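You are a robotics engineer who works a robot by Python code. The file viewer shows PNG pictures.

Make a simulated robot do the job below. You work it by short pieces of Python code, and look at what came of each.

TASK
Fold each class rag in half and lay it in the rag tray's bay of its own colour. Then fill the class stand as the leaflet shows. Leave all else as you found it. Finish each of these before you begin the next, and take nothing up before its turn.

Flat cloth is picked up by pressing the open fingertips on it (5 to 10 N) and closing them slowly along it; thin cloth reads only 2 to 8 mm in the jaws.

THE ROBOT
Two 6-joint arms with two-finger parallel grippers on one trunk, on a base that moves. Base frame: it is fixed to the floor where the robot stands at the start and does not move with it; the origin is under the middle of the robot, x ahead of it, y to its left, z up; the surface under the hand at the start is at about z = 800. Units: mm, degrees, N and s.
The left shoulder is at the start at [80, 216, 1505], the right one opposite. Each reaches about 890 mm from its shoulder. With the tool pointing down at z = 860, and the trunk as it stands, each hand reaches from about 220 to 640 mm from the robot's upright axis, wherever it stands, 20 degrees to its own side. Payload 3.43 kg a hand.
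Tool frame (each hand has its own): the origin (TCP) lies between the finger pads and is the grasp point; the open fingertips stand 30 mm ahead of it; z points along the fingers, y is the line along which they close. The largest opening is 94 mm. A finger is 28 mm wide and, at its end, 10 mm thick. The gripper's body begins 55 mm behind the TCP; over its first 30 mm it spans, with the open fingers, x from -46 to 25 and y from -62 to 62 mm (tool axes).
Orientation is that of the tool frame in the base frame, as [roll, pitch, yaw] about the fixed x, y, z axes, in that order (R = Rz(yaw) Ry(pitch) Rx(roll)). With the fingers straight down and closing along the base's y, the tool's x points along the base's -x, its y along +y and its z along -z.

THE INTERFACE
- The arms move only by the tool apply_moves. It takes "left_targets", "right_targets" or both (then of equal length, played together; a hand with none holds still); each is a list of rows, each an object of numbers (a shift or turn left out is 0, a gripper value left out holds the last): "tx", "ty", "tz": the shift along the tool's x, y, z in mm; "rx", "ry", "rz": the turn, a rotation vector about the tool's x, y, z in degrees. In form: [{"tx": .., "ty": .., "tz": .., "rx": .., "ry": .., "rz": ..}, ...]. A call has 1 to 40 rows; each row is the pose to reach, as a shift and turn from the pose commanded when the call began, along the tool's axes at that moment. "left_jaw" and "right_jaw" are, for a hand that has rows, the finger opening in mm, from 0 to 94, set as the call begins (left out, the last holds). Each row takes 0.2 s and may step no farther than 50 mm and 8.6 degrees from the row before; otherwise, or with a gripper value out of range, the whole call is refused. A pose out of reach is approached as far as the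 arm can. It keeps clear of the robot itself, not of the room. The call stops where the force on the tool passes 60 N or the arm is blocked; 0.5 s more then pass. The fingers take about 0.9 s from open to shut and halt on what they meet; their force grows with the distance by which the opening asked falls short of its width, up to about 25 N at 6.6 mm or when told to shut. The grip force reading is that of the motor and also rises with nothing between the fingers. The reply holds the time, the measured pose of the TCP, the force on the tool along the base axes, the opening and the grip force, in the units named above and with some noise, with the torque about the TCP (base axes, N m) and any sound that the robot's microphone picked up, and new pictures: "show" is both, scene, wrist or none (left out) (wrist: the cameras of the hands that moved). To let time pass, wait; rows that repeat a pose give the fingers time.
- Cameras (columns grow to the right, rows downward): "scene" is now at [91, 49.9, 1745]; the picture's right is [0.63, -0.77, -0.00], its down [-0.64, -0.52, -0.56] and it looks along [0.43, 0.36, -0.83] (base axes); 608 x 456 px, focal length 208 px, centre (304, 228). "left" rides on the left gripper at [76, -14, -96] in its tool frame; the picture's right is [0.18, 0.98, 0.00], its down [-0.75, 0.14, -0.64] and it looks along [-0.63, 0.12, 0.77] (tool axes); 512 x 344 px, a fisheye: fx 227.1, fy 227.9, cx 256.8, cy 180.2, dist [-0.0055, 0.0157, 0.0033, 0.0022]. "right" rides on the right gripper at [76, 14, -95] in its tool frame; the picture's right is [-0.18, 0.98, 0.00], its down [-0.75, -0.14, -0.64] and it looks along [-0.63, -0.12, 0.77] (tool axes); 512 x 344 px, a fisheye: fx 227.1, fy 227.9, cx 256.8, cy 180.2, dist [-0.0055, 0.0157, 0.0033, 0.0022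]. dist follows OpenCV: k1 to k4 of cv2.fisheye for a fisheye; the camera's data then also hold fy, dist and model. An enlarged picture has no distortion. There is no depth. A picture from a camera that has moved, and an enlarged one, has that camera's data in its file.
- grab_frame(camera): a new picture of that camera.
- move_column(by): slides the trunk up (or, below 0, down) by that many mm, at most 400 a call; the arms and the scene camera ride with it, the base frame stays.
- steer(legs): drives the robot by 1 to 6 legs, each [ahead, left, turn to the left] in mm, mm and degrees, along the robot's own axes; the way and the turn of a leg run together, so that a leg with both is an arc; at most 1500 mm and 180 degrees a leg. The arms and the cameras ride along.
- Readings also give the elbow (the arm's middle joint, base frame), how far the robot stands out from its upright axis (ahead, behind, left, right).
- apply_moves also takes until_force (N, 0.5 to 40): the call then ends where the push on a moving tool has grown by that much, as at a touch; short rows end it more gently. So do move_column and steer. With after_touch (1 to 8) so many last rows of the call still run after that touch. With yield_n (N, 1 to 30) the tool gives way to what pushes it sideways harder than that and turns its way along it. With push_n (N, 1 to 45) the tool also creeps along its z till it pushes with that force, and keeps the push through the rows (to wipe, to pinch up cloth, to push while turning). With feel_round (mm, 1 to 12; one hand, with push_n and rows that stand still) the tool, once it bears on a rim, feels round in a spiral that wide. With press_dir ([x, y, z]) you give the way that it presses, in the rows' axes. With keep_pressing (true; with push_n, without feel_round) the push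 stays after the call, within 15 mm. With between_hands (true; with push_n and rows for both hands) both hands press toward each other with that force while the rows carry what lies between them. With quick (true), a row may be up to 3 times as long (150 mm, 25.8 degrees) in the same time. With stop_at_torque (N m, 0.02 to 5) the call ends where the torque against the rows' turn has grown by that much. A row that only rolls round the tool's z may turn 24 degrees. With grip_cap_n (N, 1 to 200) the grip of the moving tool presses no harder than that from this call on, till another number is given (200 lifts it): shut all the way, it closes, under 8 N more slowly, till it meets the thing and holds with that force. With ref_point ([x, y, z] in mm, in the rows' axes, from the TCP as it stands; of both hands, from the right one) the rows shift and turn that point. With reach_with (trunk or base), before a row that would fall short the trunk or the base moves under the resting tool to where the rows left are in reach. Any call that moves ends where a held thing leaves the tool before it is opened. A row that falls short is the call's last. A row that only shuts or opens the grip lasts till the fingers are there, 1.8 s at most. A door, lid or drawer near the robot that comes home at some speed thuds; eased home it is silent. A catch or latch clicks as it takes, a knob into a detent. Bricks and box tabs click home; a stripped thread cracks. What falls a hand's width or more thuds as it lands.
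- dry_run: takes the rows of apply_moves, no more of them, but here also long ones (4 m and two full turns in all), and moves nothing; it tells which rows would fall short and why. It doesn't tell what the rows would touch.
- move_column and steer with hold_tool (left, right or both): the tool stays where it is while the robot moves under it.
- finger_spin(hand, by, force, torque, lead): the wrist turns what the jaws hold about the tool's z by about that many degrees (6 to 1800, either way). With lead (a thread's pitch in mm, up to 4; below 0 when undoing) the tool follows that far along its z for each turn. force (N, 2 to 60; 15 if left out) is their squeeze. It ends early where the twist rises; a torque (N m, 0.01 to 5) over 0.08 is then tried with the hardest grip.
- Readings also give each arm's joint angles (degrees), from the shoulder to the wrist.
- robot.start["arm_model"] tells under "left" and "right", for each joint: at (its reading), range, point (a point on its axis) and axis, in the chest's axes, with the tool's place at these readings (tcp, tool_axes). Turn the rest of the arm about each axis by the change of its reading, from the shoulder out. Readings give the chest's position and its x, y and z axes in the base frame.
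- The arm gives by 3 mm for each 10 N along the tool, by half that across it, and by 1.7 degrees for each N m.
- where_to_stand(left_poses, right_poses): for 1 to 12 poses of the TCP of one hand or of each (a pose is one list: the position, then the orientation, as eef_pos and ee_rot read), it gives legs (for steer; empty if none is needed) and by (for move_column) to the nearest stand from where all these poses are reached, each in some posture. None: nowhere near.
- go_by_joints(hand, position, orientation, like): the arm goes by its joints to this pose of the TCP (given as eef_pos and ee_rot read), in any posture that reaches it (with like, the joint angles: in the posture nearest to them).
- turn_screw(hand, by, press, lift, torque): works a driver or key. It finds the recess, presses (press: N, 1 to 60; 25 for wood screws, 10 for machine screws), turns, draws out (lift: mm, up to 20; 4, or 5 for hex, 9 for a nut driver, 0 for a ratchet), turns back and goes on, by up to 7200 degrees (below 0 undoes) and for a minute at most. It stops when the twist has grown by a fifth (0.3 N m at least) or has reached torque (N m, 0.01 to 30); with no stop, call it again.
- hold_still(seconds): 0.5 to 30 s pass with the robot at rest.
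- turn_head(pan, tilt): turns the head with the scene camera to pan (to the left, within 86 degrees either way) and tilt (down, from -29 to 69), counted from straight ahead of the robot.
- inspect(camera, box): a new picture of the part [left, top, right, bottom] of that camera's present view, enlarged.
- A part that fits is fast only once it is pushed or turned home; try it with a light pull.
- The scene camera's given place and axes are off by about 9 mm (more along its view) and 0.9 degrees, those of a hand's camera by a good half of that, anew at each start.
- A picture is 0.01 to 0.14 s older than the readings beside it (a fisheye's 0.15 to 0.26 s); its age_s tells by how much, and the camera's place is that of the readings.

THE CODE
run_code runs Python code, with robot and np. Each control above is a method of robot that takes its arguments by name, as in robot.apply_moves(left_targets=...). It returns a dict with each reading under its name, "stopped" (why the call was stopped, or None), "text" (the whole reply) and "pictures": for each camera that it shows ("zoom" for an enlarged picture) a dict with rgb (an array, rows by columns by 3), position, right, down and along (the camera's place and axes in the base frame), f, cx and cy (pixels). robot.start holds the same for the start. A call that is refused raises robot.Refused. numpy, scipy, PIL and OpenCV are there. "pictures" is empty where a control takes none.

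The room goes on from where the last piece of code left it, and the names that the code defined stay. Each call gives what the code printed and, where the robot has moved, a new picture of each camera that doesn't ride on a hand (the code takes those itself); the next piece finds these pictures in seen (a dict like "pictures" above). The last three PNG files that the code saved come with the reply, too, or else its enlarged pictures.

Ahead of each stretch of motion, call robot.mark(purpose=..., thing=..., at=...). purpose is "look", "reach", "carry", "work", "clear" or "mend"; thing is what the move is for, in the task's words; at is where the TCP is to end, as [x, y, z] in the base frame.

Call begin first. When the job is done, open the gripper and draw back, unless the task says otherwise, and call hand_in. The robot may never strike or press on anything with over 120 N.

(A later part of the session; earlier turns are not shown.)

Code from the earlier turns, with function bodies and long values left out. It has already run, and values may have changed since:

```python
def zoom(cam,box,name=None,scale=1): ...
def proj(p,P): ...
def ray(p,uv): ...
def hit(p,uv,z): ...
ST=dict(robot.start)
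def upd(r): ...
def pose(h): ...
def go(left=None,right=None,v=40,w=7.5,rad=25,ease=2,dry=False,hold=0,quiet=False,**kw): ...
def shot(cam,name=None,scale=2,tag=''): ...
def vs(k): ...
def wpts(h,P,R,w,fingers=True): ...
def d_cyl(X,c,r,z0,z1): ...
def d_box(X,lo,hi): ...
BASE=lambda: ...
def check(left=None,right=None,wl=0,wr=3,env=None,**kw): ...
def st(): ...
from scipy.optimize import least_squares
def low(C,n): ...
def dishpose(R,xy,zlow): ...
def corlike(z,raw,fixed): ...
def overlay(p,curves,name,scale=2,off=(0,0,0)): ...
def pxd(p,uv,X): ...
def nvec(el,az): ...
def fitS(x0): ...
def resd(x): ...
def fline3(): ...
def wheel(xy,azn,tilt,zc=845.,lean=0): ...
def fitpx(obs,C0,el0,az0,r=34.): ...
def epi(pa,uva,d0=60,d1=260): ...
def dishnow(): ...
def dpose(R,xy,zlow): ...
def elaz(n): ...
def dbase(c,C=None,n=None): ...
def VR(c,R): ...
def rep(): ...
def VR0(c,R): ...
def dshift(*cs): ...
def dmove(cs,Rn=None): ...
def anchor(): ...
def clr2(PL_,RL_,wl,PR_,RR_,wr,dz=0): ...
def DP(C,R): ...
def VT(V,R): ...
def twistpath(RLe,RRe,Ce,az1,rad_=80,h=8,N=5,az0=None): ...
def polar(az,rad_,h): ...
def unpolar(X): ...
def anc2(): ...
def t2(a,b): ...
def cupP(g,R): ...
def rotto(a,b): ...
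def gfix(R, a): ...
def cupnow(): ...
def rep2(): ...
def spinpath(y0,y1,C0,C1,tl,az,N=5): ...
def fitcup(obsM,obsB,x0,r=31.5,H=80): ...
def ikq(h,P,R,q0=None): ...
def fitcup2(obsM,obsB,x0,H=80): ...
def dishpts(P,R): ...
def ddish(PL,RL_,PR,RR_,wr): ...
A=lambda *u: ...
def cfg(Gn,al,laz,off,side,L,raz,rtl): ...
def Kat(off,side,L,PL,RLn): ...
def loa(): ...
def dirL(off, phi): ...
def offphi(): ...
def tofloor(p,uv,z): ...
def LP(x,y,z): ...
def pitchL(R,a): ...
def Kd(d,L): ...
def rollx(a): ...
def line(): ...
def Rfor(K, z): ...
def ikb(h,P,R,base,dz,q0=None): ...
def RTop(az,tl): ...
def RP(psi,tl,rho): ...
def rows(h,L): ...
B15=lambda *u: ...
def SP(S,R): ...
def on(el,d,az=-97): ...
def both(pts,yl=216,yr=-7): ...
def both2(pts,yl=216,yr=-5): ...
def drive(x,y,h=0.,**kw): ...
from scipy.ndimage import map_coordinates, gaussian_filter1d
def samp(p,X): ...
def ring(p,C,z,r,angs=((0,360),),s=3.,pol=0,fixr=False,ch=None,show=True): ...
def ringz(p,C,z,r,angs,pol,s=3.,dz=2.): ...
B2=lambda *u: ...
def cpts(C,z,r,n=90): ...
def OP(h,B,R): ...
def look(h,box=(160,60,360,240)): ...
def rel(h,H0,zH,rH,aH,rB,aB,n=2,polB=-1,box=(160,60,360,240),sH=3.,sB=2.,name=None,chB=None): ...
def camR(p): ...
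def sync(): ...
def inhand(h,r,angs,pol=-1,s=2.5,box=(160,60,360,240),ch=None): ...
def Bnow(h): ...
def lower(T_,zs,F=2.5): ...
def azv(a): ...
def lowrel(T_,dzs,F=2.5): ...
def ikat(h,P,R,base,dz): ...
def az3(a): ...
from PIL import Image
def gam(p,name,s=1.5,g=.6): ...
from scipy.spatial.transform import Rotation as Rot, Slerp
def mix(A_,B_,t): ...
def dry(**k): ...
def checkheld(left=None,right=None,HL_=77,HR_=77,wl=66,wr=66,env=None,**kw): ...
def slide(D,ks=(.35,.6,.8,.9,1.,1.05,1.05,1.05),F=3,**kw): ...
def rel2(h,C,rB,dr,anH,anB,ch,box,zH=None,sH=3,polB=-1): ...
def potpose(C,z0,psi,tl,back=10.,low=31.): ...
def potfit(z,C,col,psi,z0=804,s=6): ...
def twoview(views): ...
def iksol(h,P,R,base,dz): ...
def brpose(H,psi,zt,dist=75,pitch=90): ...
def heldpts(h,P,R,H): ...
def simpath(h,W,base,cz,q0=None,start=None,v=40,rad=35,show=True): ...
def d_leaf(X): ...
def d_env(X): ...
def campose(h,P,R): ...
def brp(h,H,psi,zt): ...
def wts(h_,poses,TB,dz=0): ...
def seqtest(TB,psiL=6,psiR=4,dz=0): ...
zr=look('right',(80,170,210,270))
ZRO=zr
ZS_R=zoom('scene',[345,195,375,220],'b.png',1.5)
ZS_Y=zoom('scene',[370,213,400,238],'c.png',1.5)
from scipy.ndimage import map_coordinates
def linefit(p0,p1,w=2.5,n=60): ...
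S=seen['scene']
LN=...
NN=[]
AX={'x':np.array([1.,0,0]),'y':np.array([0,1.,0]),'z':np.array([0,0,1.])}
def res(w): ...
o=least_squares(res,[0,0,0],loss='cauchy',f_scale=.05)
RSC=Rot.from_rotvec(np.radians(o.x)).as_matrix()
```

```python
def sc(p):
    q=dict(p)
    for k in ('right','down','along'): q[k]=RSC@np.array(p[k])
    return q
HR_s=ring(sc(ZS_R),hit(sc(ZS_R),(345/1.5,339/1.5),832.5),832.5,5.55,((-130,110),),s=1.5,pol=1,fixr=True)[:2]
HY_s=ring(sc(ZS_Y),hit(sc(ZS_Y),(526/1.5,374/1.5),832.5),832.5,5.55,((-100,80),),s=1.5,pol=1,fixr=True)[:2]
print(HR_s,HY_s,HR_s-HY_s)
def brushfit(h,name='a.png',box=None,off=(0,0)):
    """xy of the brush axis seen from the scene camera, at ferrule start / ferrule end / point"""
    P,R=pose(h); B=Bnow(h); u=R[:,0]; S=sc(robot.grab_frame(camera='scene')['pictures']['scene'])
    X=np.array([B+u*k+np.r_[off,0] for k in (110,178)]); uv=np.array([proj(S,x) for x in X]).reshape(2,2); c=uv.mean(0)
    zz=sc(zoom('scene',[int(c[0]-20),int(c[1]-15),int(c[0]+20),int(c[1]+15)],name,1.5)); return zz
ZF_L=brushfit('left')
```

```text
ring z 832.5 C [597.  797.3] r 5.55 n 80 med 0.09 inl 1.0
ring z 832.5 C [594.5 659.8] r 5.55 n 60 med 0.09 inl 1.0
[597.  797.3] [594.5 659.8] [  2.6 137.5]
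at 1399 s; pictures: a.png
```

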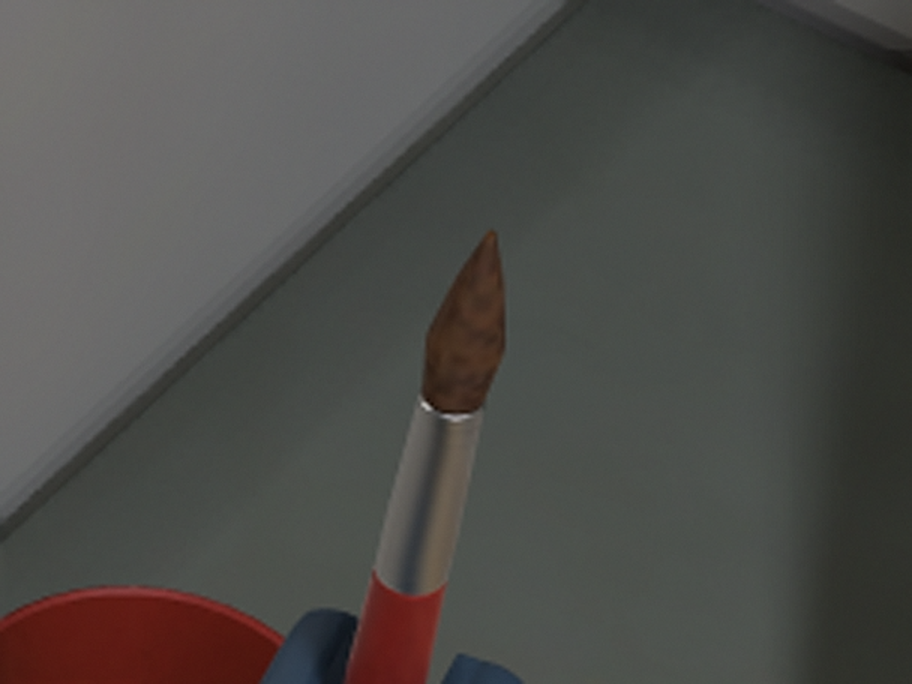

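```python
B=Bnow('left'); u=pose('left')[1][:,0]; print(B,u.round(4))
f=hit(ZF_L,(411.5/1.5,571.5/1.5),B[2]+120.5); t_=hit(ZF_L,(493/1.5,230/1.5),B[2]+172)
print('ferrule',f,'point',t_,'minus reading',(f-(B+u*120.5)).round(1),(t_-(B+u*172)).round(1))
print('hole in left readings',HR_s-((f-(B+u*120.5))+(t_-(B+u*172)))[:2]/2)
# the right camera's view of the tip and hole
hr=hit(ZRO,(487/1.5,347/1.5),832.5); tr=hit(ZRO,(219/1.5,492/1.5),B[2]); print('right cam hole-tip',(hr-tr)[:2].round(1),'scene',(HR_s-(f+t_)[:2]/2+u[:2]*146).round(1))
```

```text
[500.9 792.1 905.1] [-0.  0.  1.]
ferrule [ 489.   787.  1025.6] point [ 490.9  788.  1077.1] minus reading [-11.6  -5.6   0. ] [-9.6 -4.8  0. ]
hole in left readings [607.7 802.5]
right cam hole-tip [103.2  14.6] scene [106.8  10.4]
at 1399 s; pictures: none, as the robot has not moved
```

```python
h='left'; Hrb=B[:2]+[105.7,11.2]; RbL=RP(8,90,180)
ofs=Hrb-np.array([600.1,800]); CRed=np.array([573.8,863.9])+ofs; CYel=np.array([572.3,728.6])+ofs; CBl=np.array([570.8,593.3])+ofs
POT={'red':np.array([553.7,800.7])+ofs,'yellow':np.array([552.2,665.4])+ofs,'blue':np.array([550.7,530])+ofs}; BRUP=[np.array([597,529.4])+ofs]
L=[OP(h,[560,799,898],RP(10,90,180)),OP(h,np.r_[Hrb-[4,0],885],RbL),OP(h,np.r_[Hrb,848],RbL)]
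kw=dict(v=25,rad=15); simpath(h,L+[OP(h,np.r_[Hrb,802],RbL)],BASE(),1202.6,**kw)
o=check(left=L,wl=9,wr=9,**kw); o2=checkheld(left=L,HL_=171,HR_=171,wl=9,wr=9,**kw); print(o2[:,0].round()); assert o[:,:3].min()>15 and o2.min()>10
t=dry(left=L+[OP(h,np.r_[Hrb,800],RbL)],**kw); assert 'every row' in t
robot.mark(purpose='carry',thing='red brush',at=[float(x) for x in L[-1][0]])
go(left=L,**kw); sync(); print(Bnow(h),pose(h)[1][:,0].round(4))
ZF_L=brushfit('left',off=(-10,-5)); zr=look('right',(120,180,190,240)); gam(zr,'b.png',1.5,.7); ZRO2=zr
```

```text
left rows 10 q min [  -8.  -16.  111.  -33.  -38. -165.] max [  -1.   -3.  139.  -17.  -17. -152.] end [  -1.   -6.  111.  -29.  -17. -152.] maxstep 5.0 err 0.0 bench 14.0 at 9
rows 8 min envL,envR,arms,-ikL,-ikR [22. 83. 61. -0. -0.] at [7 0 0 2 0]
held: envL,envR,L-Rhand,R-Lhand [ 14.  43. 160. 132.] [7 0 0 2]
[49. 40. 34. 30. 24. 21. 22. 14.]
t 1400.7 stopped: None chest [ -10.2  555.7 1202.3]
  left [588.3 799.1 928.7] [100.2 -90.   88. ] F [-0.2 -0.1 -0.2] w 8.5 g 22.4 q [  -1.   -4.  117.  -21.  -24. -161.]
  right [485.9 586.8 990. ] [-139.5  -89.8  -40.3] F [-0.5  0.  -0.7] w 8.8 g 22.5 q [ -49.    0.  124.  -64.  -58. -132.]
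  > left joints allow a turn about the tool's z of: [10.0, -330.0]
[608.7 802.2 846.3] [ 0. -0.  1.]
at 1401 s; pictures: scene, a.png, b.png
```

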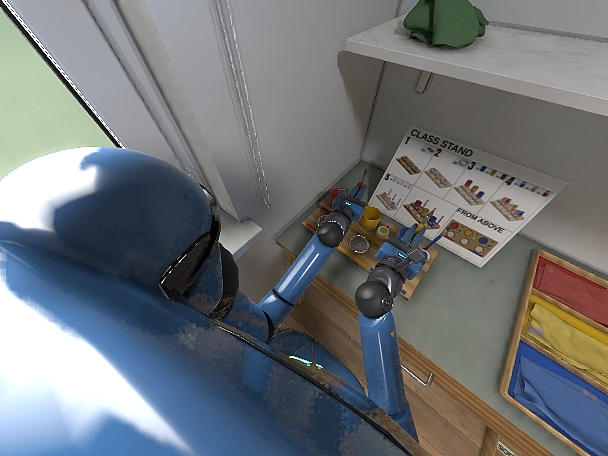

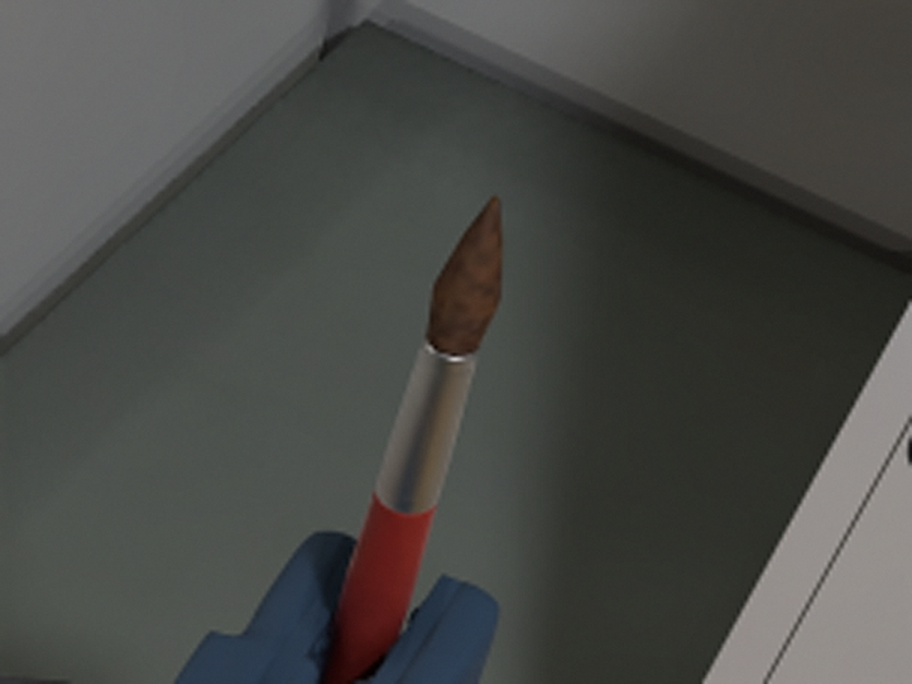

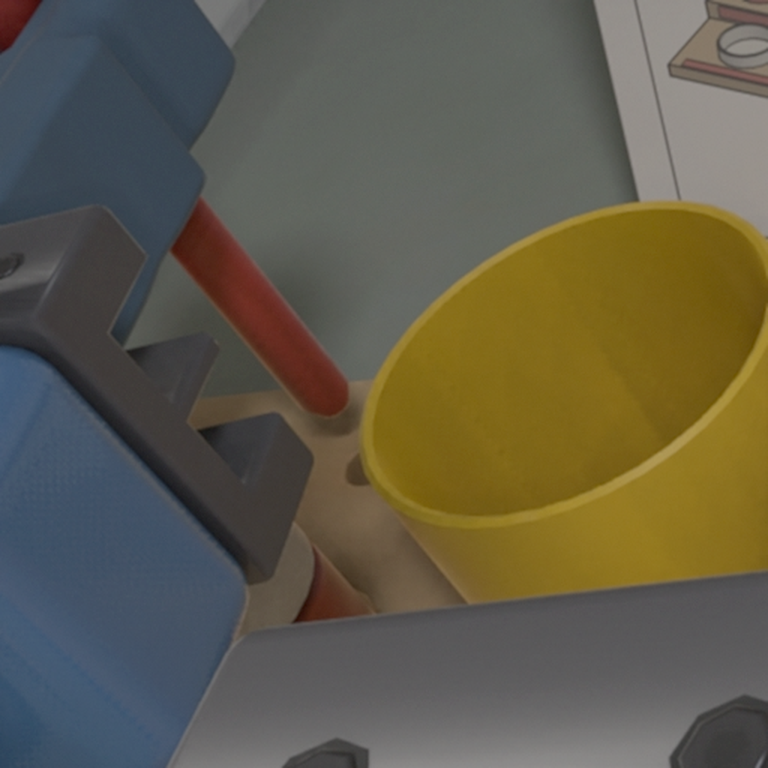

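```python
B=Bnow('left'); u=pose('left')[1][:,0]
f=hit(ZF_L,(407/1.5,493/1.5),B[2]+120.5); t_=hit(ZF_L,(496/1.5,197/1.5),B[2]+173)
ds=HR_s-((f-u*120.5)+(t_-u*173))[:2]/2; print('scene offset',ds.round(1),(f-t_)[:2].round(1))
h0=hit(ZRO2,(374/1.5,466/1.5),832.5); a=ring(ZRO2,h0,832.5,5.55,((115,215),),s=1.5,pol=1,fixr=True)
tr=hit(ZRO2,(329/1.5,404/1.5),B[2]); print('right cam offset',(a[:2]-tr[:2]).round(1),tr)
overlay(ZRO2,[(cpts(a,832.5,5.55),'cyan'),(cpts(tr,B[2],2.7),'white'),(np.array([tr+[0,0,k] for k in np.arange(-16,60,4.)]),'green')],'b.png',1.5)
print('two views',twoview([(ZRO2['position'],a,tr),(ZF_L['position'],HR_s,HR_s-ds)]))
```

```text
scene offset [-0.4 -0.7] [-0.6  0. ]
ring z 832.5 C [608.6 798.4] r 5.55 n 27 med 0.0 inl 1.0
right cam offset [-2.5 -2.6] [611.  801.  846.3]
two views [-0.7 -0.8]
at 1401 s; pictures: b.png
```

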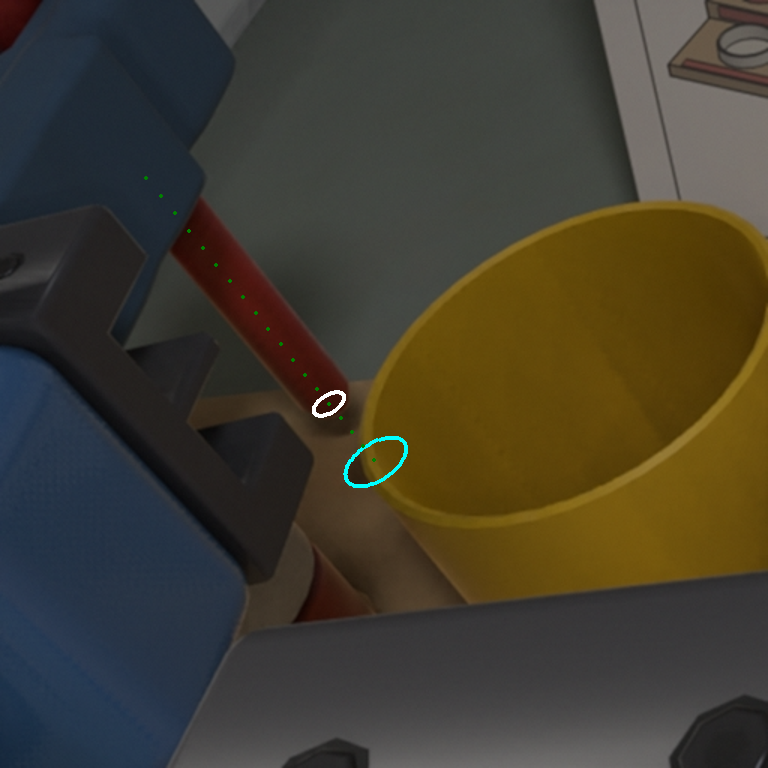

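```python
robot.mark(purpose='carry',thing='red brush',at=[587.3,798.,886.])
lowrel({h:(-1.0,-1.0)},[-4,-8,-11,-14,-17,-21,-25,-29,-32],F=2.3); sync(); print(Bnow(h))
zr=look('right',(120,180,190,240)); gam(zr,'b.png',1.5,.7); gam(zoom('left',[130,90,390,260]),'a.png',1.5,.7)
```

```text
stopped in row 7 (left hand): the force on the tool changed by as much as was asked; the commanded pose now lies on the row's line, as far along as the tool got [('left', array([605.7, 800.8, 831.6]), [0.6, 0.2, -0.5])]
[606.8 800.7 831.9]
at 1402 s; pictures: scene, b.png, a.png
```

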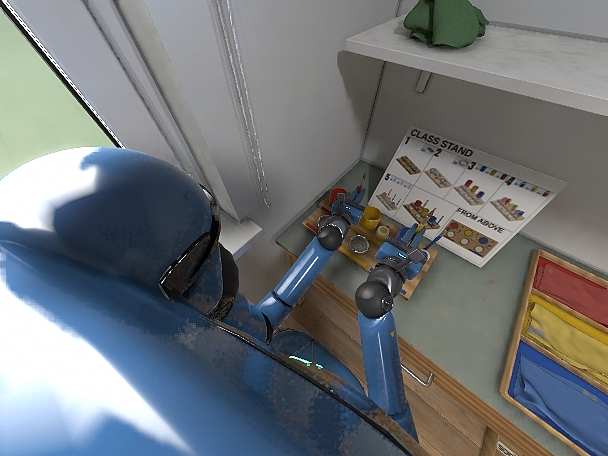

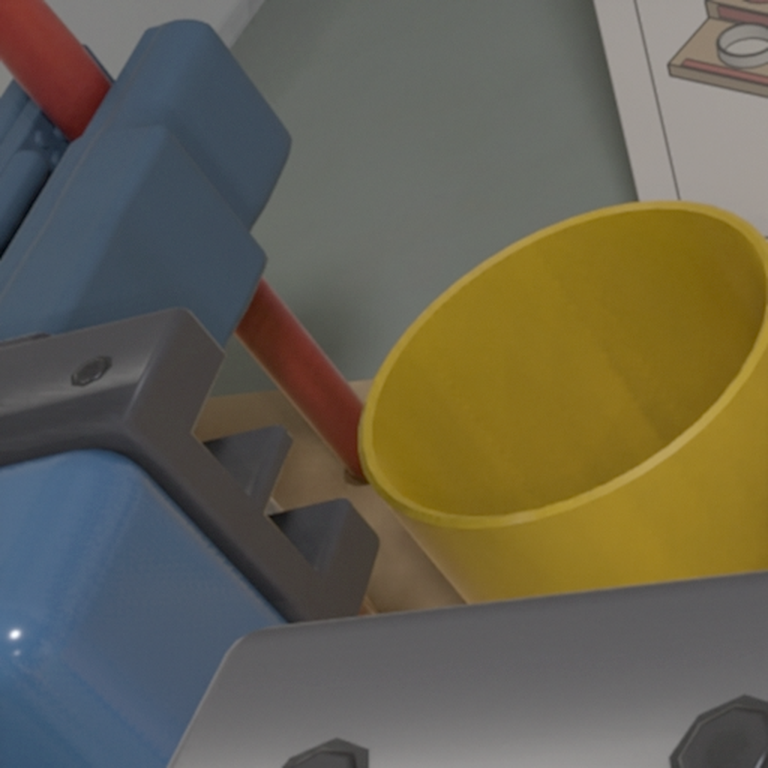

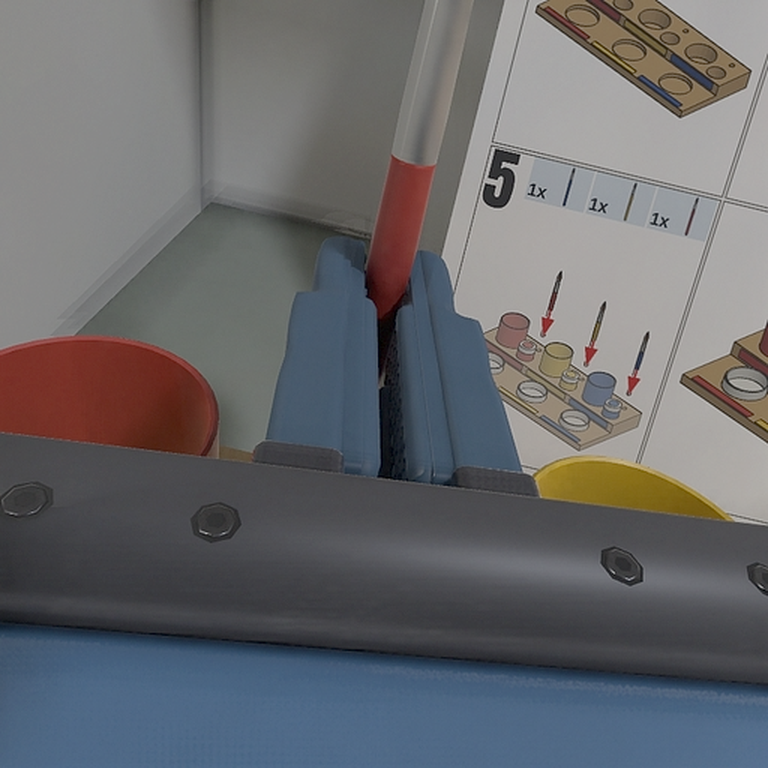

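```python
zr=look('right',(142,200,172,230)); q=dict(zr); q['rgb']=(255*(np.array(zr['rgb'])/255.)**.6).astype(np.uint8)
overlay(q,[(cpts(a,832.5,5.55),'cyan'),(np.array([np.r_[a[:2],832.5+k] for k in np.arange(0,50,3.)]),'green')],'b.png',1.5); ZRO3=zr
ZF_L=brushfit('left',off=(-10,-5))
```

```text
at 1402 s; pictures: b.png, a.png
```

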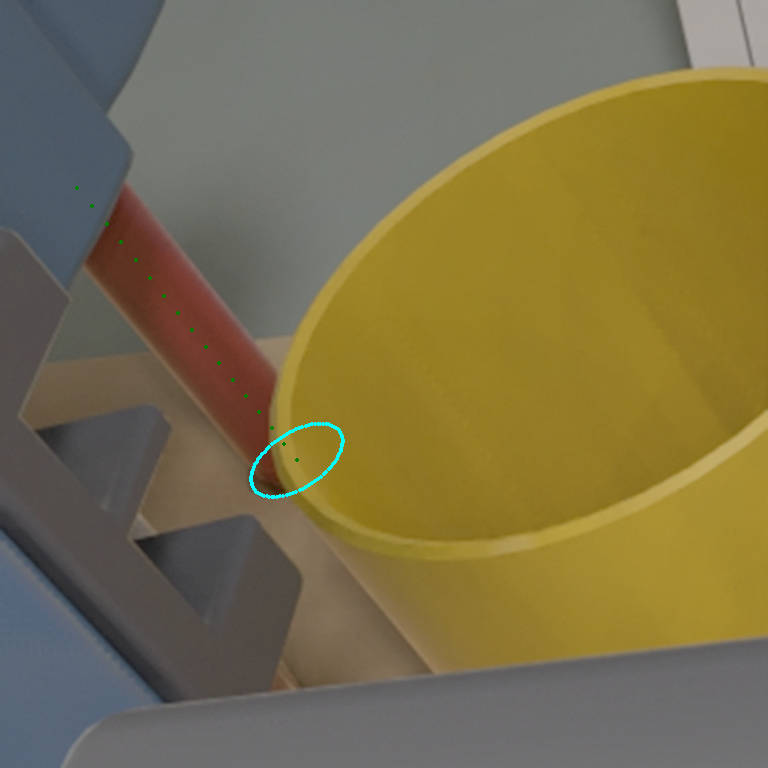

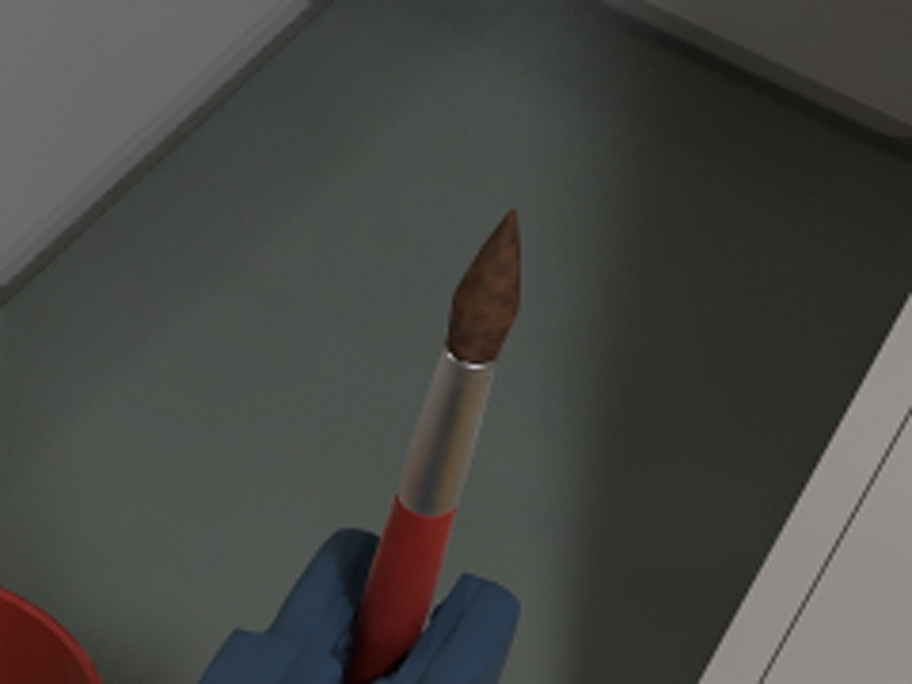

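```python
B=Bnow('left'); u=pose('left')[1][:,0]
f=hit(ZF_L,(429/1.5,496/1.5),832.5+120.5); t_=hit(ZF_L,(514/1.5,210/1.5),832.5+173)
ds=HR_s-((f-u*120.5)+(t_-u*173))[:2]/2; print('scene offset',ds.round(1))
print('tip bottom',(a[:2]-hit(ZRO3,(283/1.5,492/1.5),832.5)[:2]).round(1))
```

```text
scene offset [3.8 1.9]
tip bottom [4.9 0.2]
at 1402 s; pictures: none, as the robot has not moved
```

```python
P,R=pose(h); d=np.array([2.7,1.9])
robot.mark(purpose='carry',thing='red brush',at=[float(x) for x in P+np.r_[d,-17]])
rw=rows(h,[(P+np.r_[d*k,dz_],R) for k,dz_ in ((.4,1.),(.9,1.),(1,-.5),(1,-3),(1,-6),(1,-10),(1,-14),(1,-17))])
upd(robot.apply_moves(left_targets=rw,until_force=2.5)); print(ST['stopped']); sync(); print(Bnow(h),ST['left_wrist_force'])
zr=look('right',(120,180,190,240)); gam(zr,'b.png',1.2,.7); gam(zoom('left',[130,90,390,260]),'a.png',1.5,.7)
```

```text
stopped in row 4 (left hand): the force on the tool changed by as much as was asked; the commanded pose now lies on the row's line, as far along as the tool got
[609.5 801.3 833.1] [-1.2, -0.5, -0.3]
at 1404 s; pictures: scene, b.png, a.png
```

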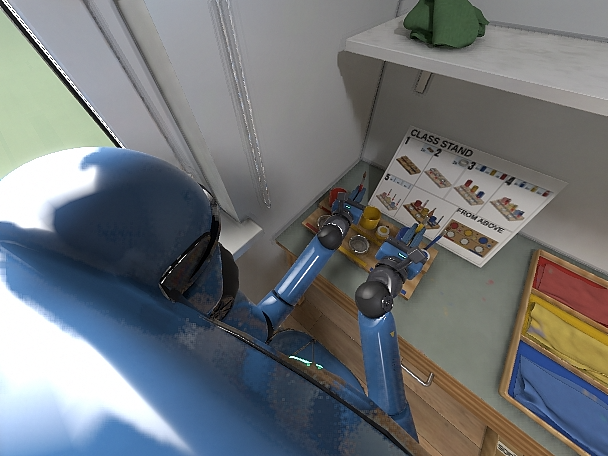

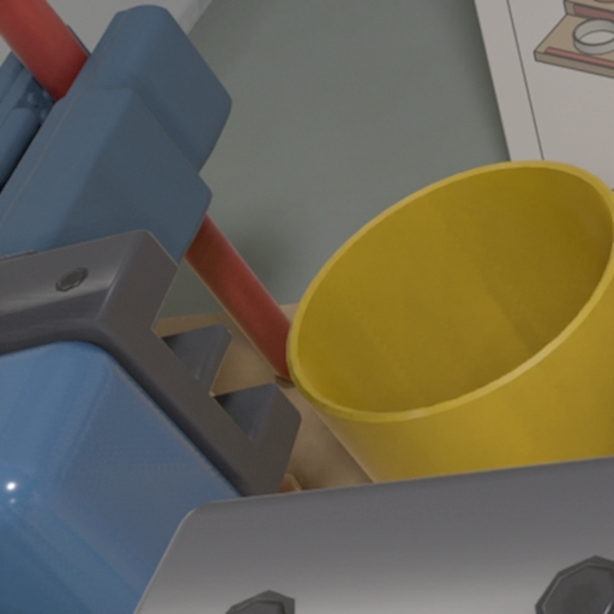

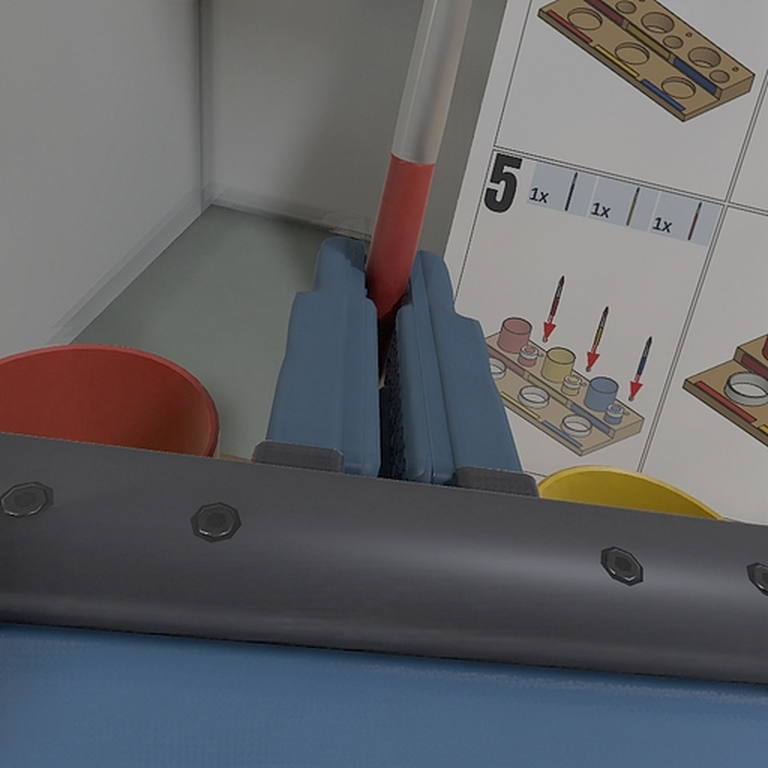

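```python
zr=look('right',(142,200,172,230)); q=dict(zr); q['rgb']=(255*(np.array(zr['rgb'])/255.)**.6).astype(np.uint8)
a=ring(zr,a,832.5,5.55,((150,215),),s=1.,pol=1,fixr=True)
def cylsil(p,C,z0,z1,r):
    u_=np.array(C[:2])-np.array(p['position'])[:2]; u_/=np.linalg.norm(u_); n_=np.array([-u_[1],u_[0]])
    return np.array([np.r_[np.array(C[:2])+s*r*n_,zz] for s in(-1,1) for zz in np.arange(z0,z1,2.)])
overlay(q,[(cpts(a,832.5,5.55),'cyan'),(cylsil(zr,a,836,880,4.5),'green')],'b.png',2); ZRO3=zr
ZF_L=brushfit('left',off=(-10,-5)); print(ST['left_ft_torque'],ST['left_wrist_force'])
```

```text
ring z 832.5 C [608.6 798.4] r 5.55 n 16 med 0.1 inl 0.94
[-0.03, 0.06, 0.02] [-1.2, -0.5, -0.3]
at 1404 s; pictures: b.png, a.png
```

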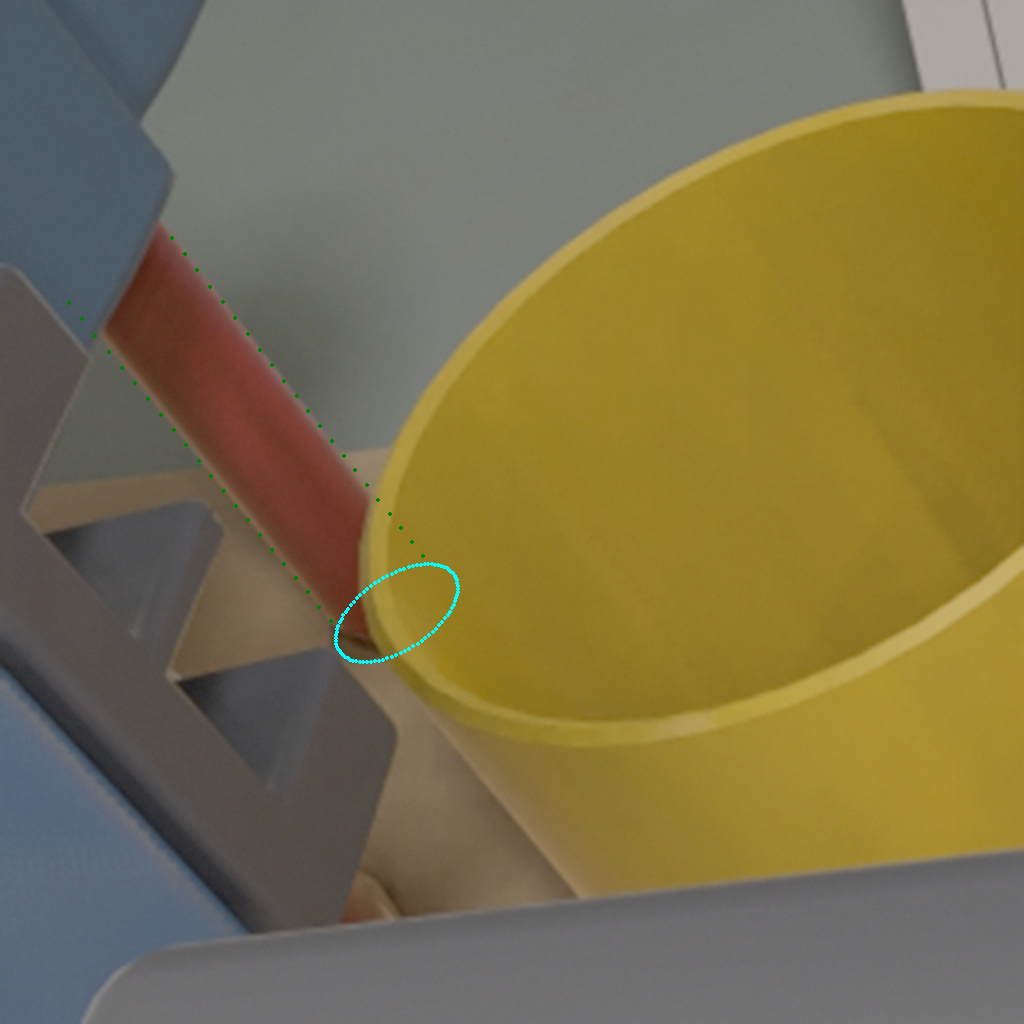

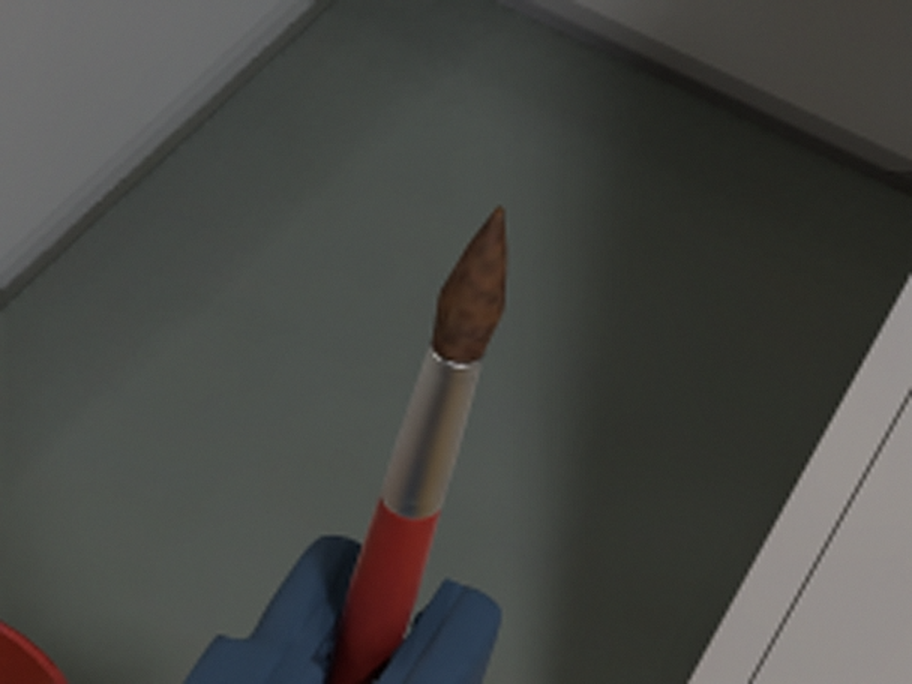

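```python
robot.mark(purpose='work',thing='red brush',at=[float(x) for x in pose(h)[0]+np.array([-.8,-.4,-28])])
slide({h:(-0.9,-0.5)},ks=(.3,.6,1,1,1,1),F=3)
zr=look('right',(120,180,190,240)); gam(zr,'b.png',1.2,.7)
```

```text
None [('left', array([609.6, 802.5, 829.5]), [-1.1, 0.6, 0.7], [-0.04, 0.05, 0.03])]
at 1405 s; pictures: scene, b.png
```

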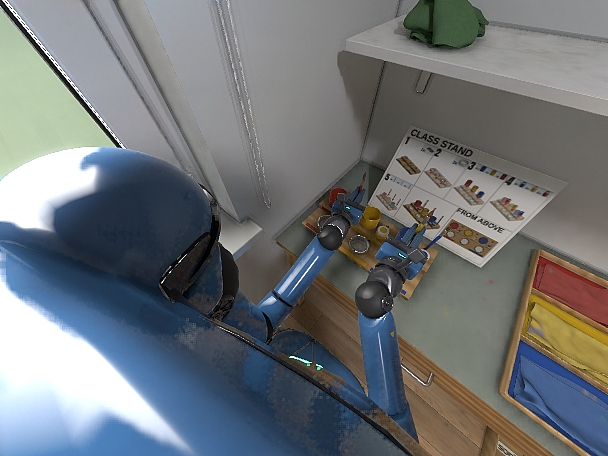

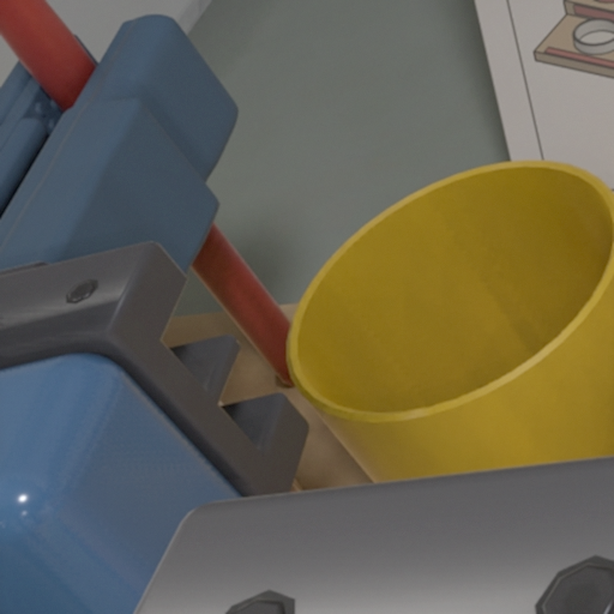

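```python
lowrel({h:(-0.6,0)},[-3,-7,-11,-15,-19],F=3); sync(); print(Bnow(h),ST['left_ft_torque'])
zr=look('right',(110,170,200,250)); gam(zr,'b.png',1.2,.7); gam(zoom('left',[130,90,390,260]),'a.png',1.5,.7)
```

```text
None [('left', array([607. , 801.2, 807.6]), [0.5, -0.1, -0.5])]
[608.8 801.7 808.7] [-0.03, -0.02, 0.0]
at 1407 s; pictures: scene, b.png, a.png
```

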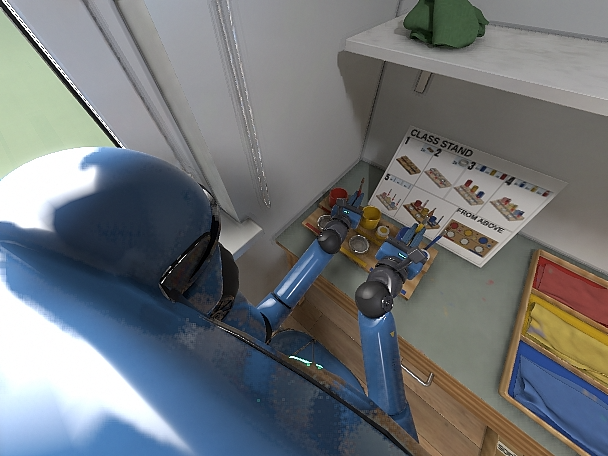

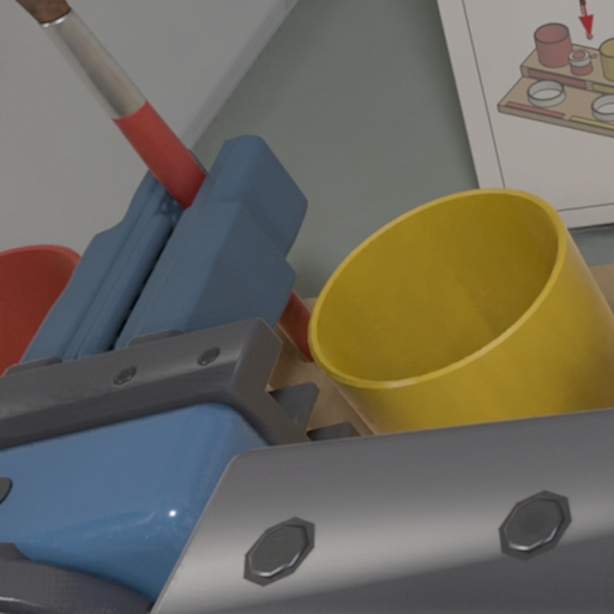

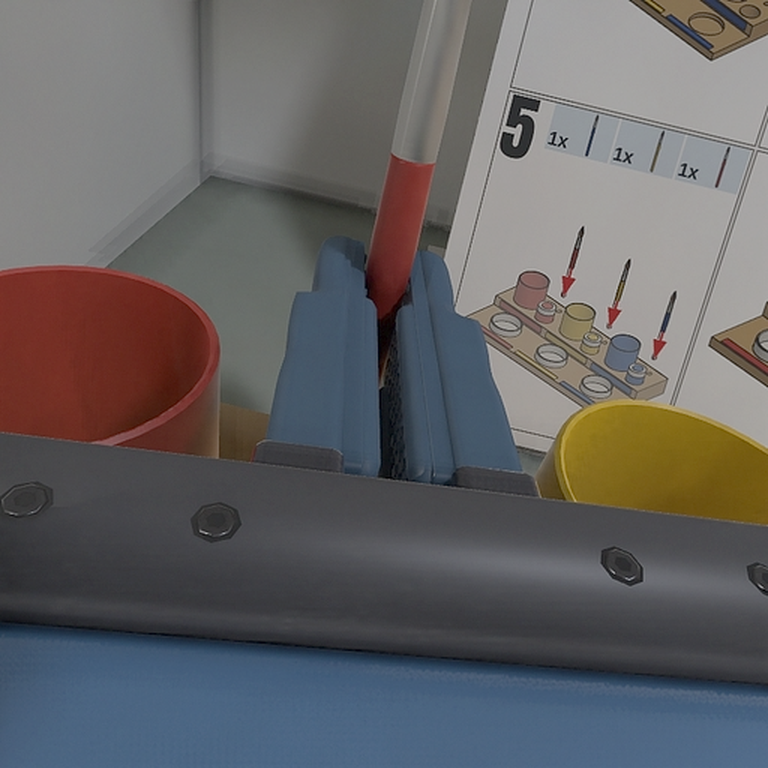

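```python
lowrel({h:(0,0)},[-2.5,-5,-7.5],F=2.5); sync(); print(Bnow(h),ST['left_ft_torque'])
BRUP=[np.array([597,529.4])+ofs,Bnow(h)[:2]]
PL,RL_=pose('left'); BR_=Bnow('right'); h='right'
ZF_R=brushfit('right',off=(-10,-5)); print(BR_,pose('right')[1][:,0].round(4))
```

```text
stopped in row 3 (left hand): the force on the tool changed by as much as was asked; the commanded pose now lies on the row's line, as far along as the tool got [('left', array([607.8, 800.9, 806.1]), [0.2, -0.3, 0.6])]
[608.7 802.6 805.8] [0.0, -0.05, -0.01]
[502.6 587.2 904.4] [ 0. -0.  1.]
at 1408 s; pictures: scene, a.png
```

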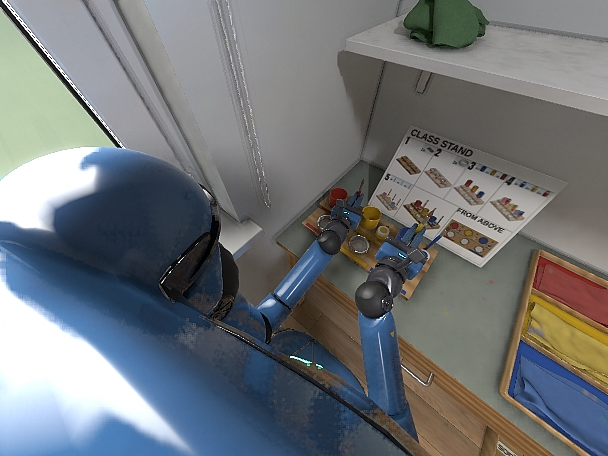

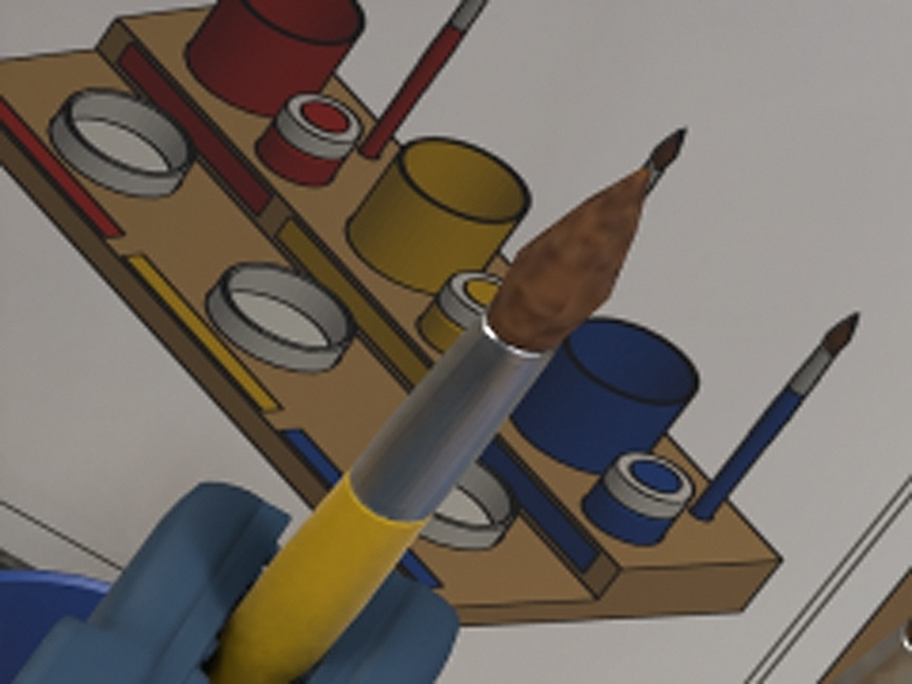

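```python
B=Bnow('right'); u=pose('right')[1][:,0]
f=hit(ZF_R,(392/1.5,487/1.5),B[2]+120.5); t_=hit(ZF_R,(647/1.5,170/1.5),B[2]+173)
ds=HY_s-((f-u*120.5)+(t_-u*173))[:2]/2; print('scene offset',ds.round(1),(f-t_)[:2].round(1)); Hyb=B[:2]+ds; print(Hyb)
RbR=RP(3,90,180)
L=[(PL-40*RL_[:,2]+np.array([0,0,22.]),RL_),(np.array([500,815,950.]),RP(15,90,180)),(np.array([458,845,958.]),RP(22,90,180))]
A0=pose('right')
Rr=[A0,OP('right',[545,655,902],RP(2,90,180)),OP('right',np.r_[Hyb-[5,0],888],RbR),OP('right',np.r_[Hyb,848],RbR)]
L=L+[L[-1]]
kw=dict(v=28,rad=15)
simpath('left',L,BASE(),1202.6,**kw); simpath('right',Rr+[OP('right',np.r_[Hyb,802],RbR)],BASE(),1202.6,**kw)
o=check(left=L,right=Rr,wl=16,wr=9,**kw); print(o.round()[:,:3].T); o2=checkheld(left=L,right=Rr,HL_=0,HR_=171,wl=16,wr=9,**kw); print(o2[:,1].round())
print(dry(left=L+[L[-1]],right=Rr+[OP('right',np.r_[Hyb,800],RbR)],**kw))
X=wpts('right',*OP('right',np.r_[Hyb,802],RbR),16); print([round(d_cyl(X,c,32.5,800,885),1) for c in (CBl,CYel)],round(d_cyl(X,POT['yellow'],19,800,866),1),round(d_box(X,(422,495,800),(530,917,830)),1))
```

```text
scene offset [96.7 79. ] [-1.3  0.5]
[599.3 666.2]
left rows 8 q min [  -3.  -22.  113.  -44.  -34. -154.] max [  -1.   -7.  138.  -28.  -18. -141.] end [  -2.  -22.  138.  -44.  -34. -141.] maxstep 5.0 err 0.0 bench 23.0 at 0
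right rows 10 q min [ -50.    1.   88.  -78.  -58. -132.] max [ -45.   15.  123.  -64.  -44. -107.] end [ -45.   13.   88.  -78.  -44. -107.] maxstep 6.0 err 0.0 bench 20.0 at 9
rows 10 min envL,envR,arms,-ikL,-ikR [ 2. 27. 28. -0. -0.] at [0 9 5 6 3]
[[ 2.  8. 20. 33. 49. 64. 70. 64. 64. 64.]
 [84. 84. 83. 85. 88. 85. 69. 50. 34. 27.]
 [94. 91. 74. 50. 30. 28. 44. 47. 47. 48.]]
held: envL,envR,L-Rhand,R-Lhand [999.  14. 999. 112.] [0 9 0 4]
[43. 43. 38. 29. 30. 31. 26. 16. 16. 14.]
every row is in reach
[np.float64(9.8), np.float64(8.2)] 5.4 6.4
at 1408 s; pictures: scene
```

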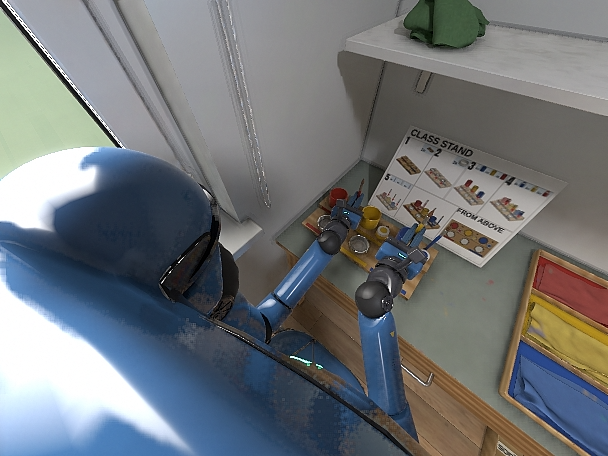

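```python
robot.mark(purpose='clear',thing='red brush',at=[458.,845.,958.])
upd(robot.apply_moves(left_targets=[{}],left_jaw=16)); st()
robot.mark(purpose='carry',thing='yellow brush',at=[float(x) for x in Rr[-1][0]])
go(left=L,right=Rr,**kw); sync(); print(Bnow('right'),pose('right')[1][:,0].round(4))
ZF_R=brushfit('right',off=(-5,-5)); shot('left','b.png',2)
```

```text
t 1408.7 None | L tip [618.8 802.3 886.6] F [0.6, 0.1, 0.3] w 15.6 | R tip [515.8 587.  990. ] F [0.2, -0.5, -0.4] w 8.8
t 1411.1 stopped: None chest [ -10.2  555.9 1202.3]
  left [458.1 847.5 958.3] [155.3 -89.8  46.3] F [ 0.8 -0.8 -0.2] w 15.6 g 0.0 q [  -1.  -22.  138.  -42.  -33. -143.]
  right [580.4 664.5 933.8] [124.9 -89.9  58. ] F [ 0.4  1.  -0.1] w 8.8 g 22.1 q [ -45.   14.   96.  -70.  -46. -118.]
  > left joints allow a turn about the tool's z of: [30.0, -310.0]
  > right joints allow a turn about the tool's z of: [290.0, -50.0]
[599.6 666.2 848. ] [0. 0. 1.]
at 1411 s; pictures: scene, a.png, b.png
```

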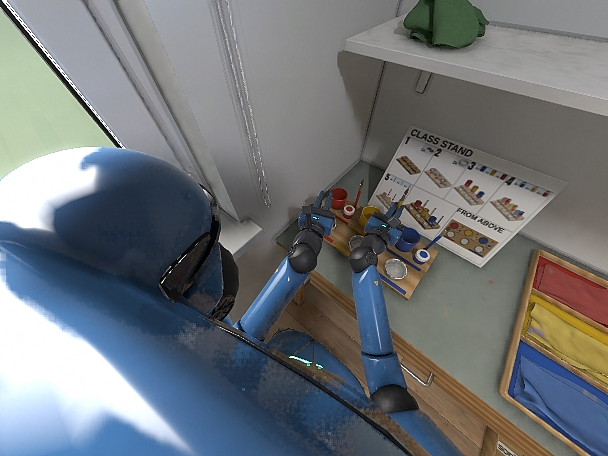

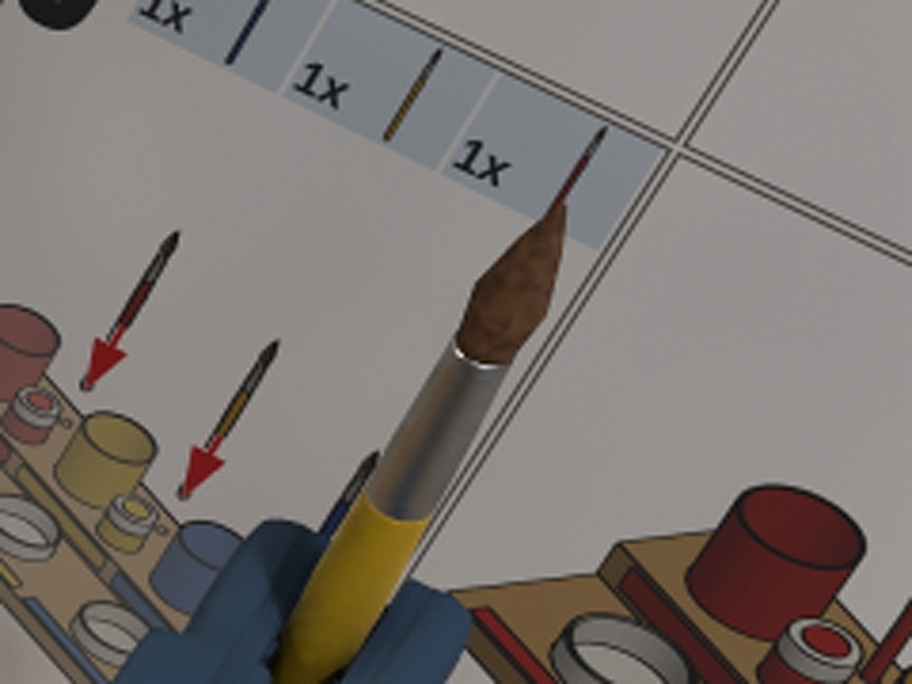

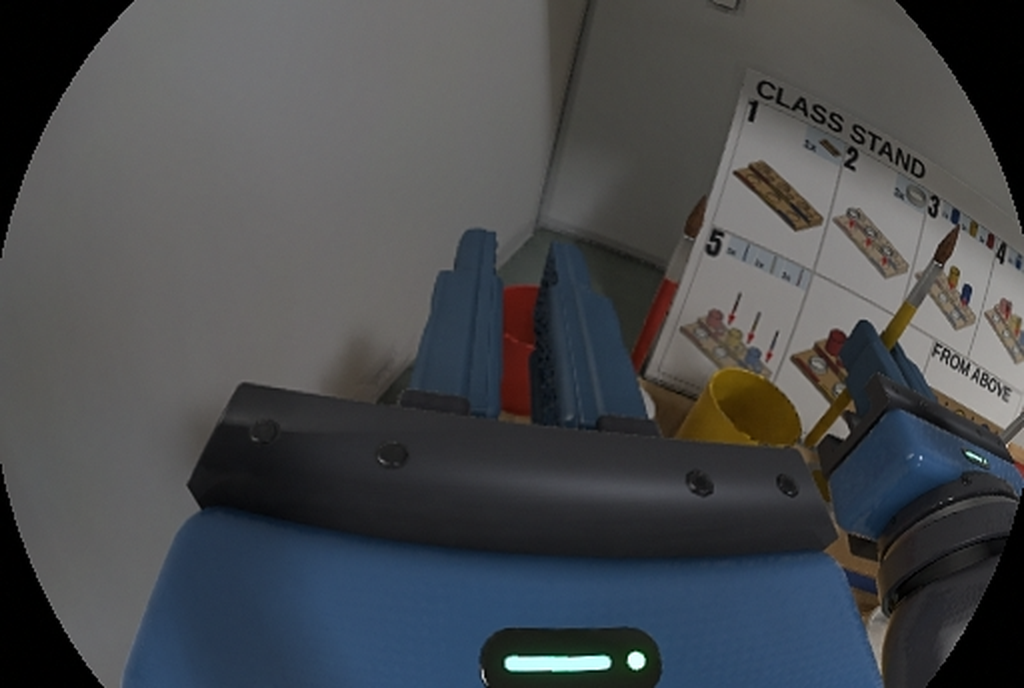

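```python
B=Bnow('right'); u=pose('right')[1][:,0]
f=hit(ZF_R,(402/1.5,494/1.5),B[2]+120.5); t_=hit(ZF_R,(563/1.5,203/1.5),B[2]+173)
ds=HY_s-((f-u*120.5)+(t_-u*173))[:2]/2; print('scene offset',ds.round(1),(f-t_)[:2].round(1))
ZLO=look('left',(385,200,425,240)); gam(ZLO,'b.png',1.5,.6)
```

```text
scene offset [-0.3 -1.3] [-0.7 -0.2]
at 1411 s; pictures: b.png
```

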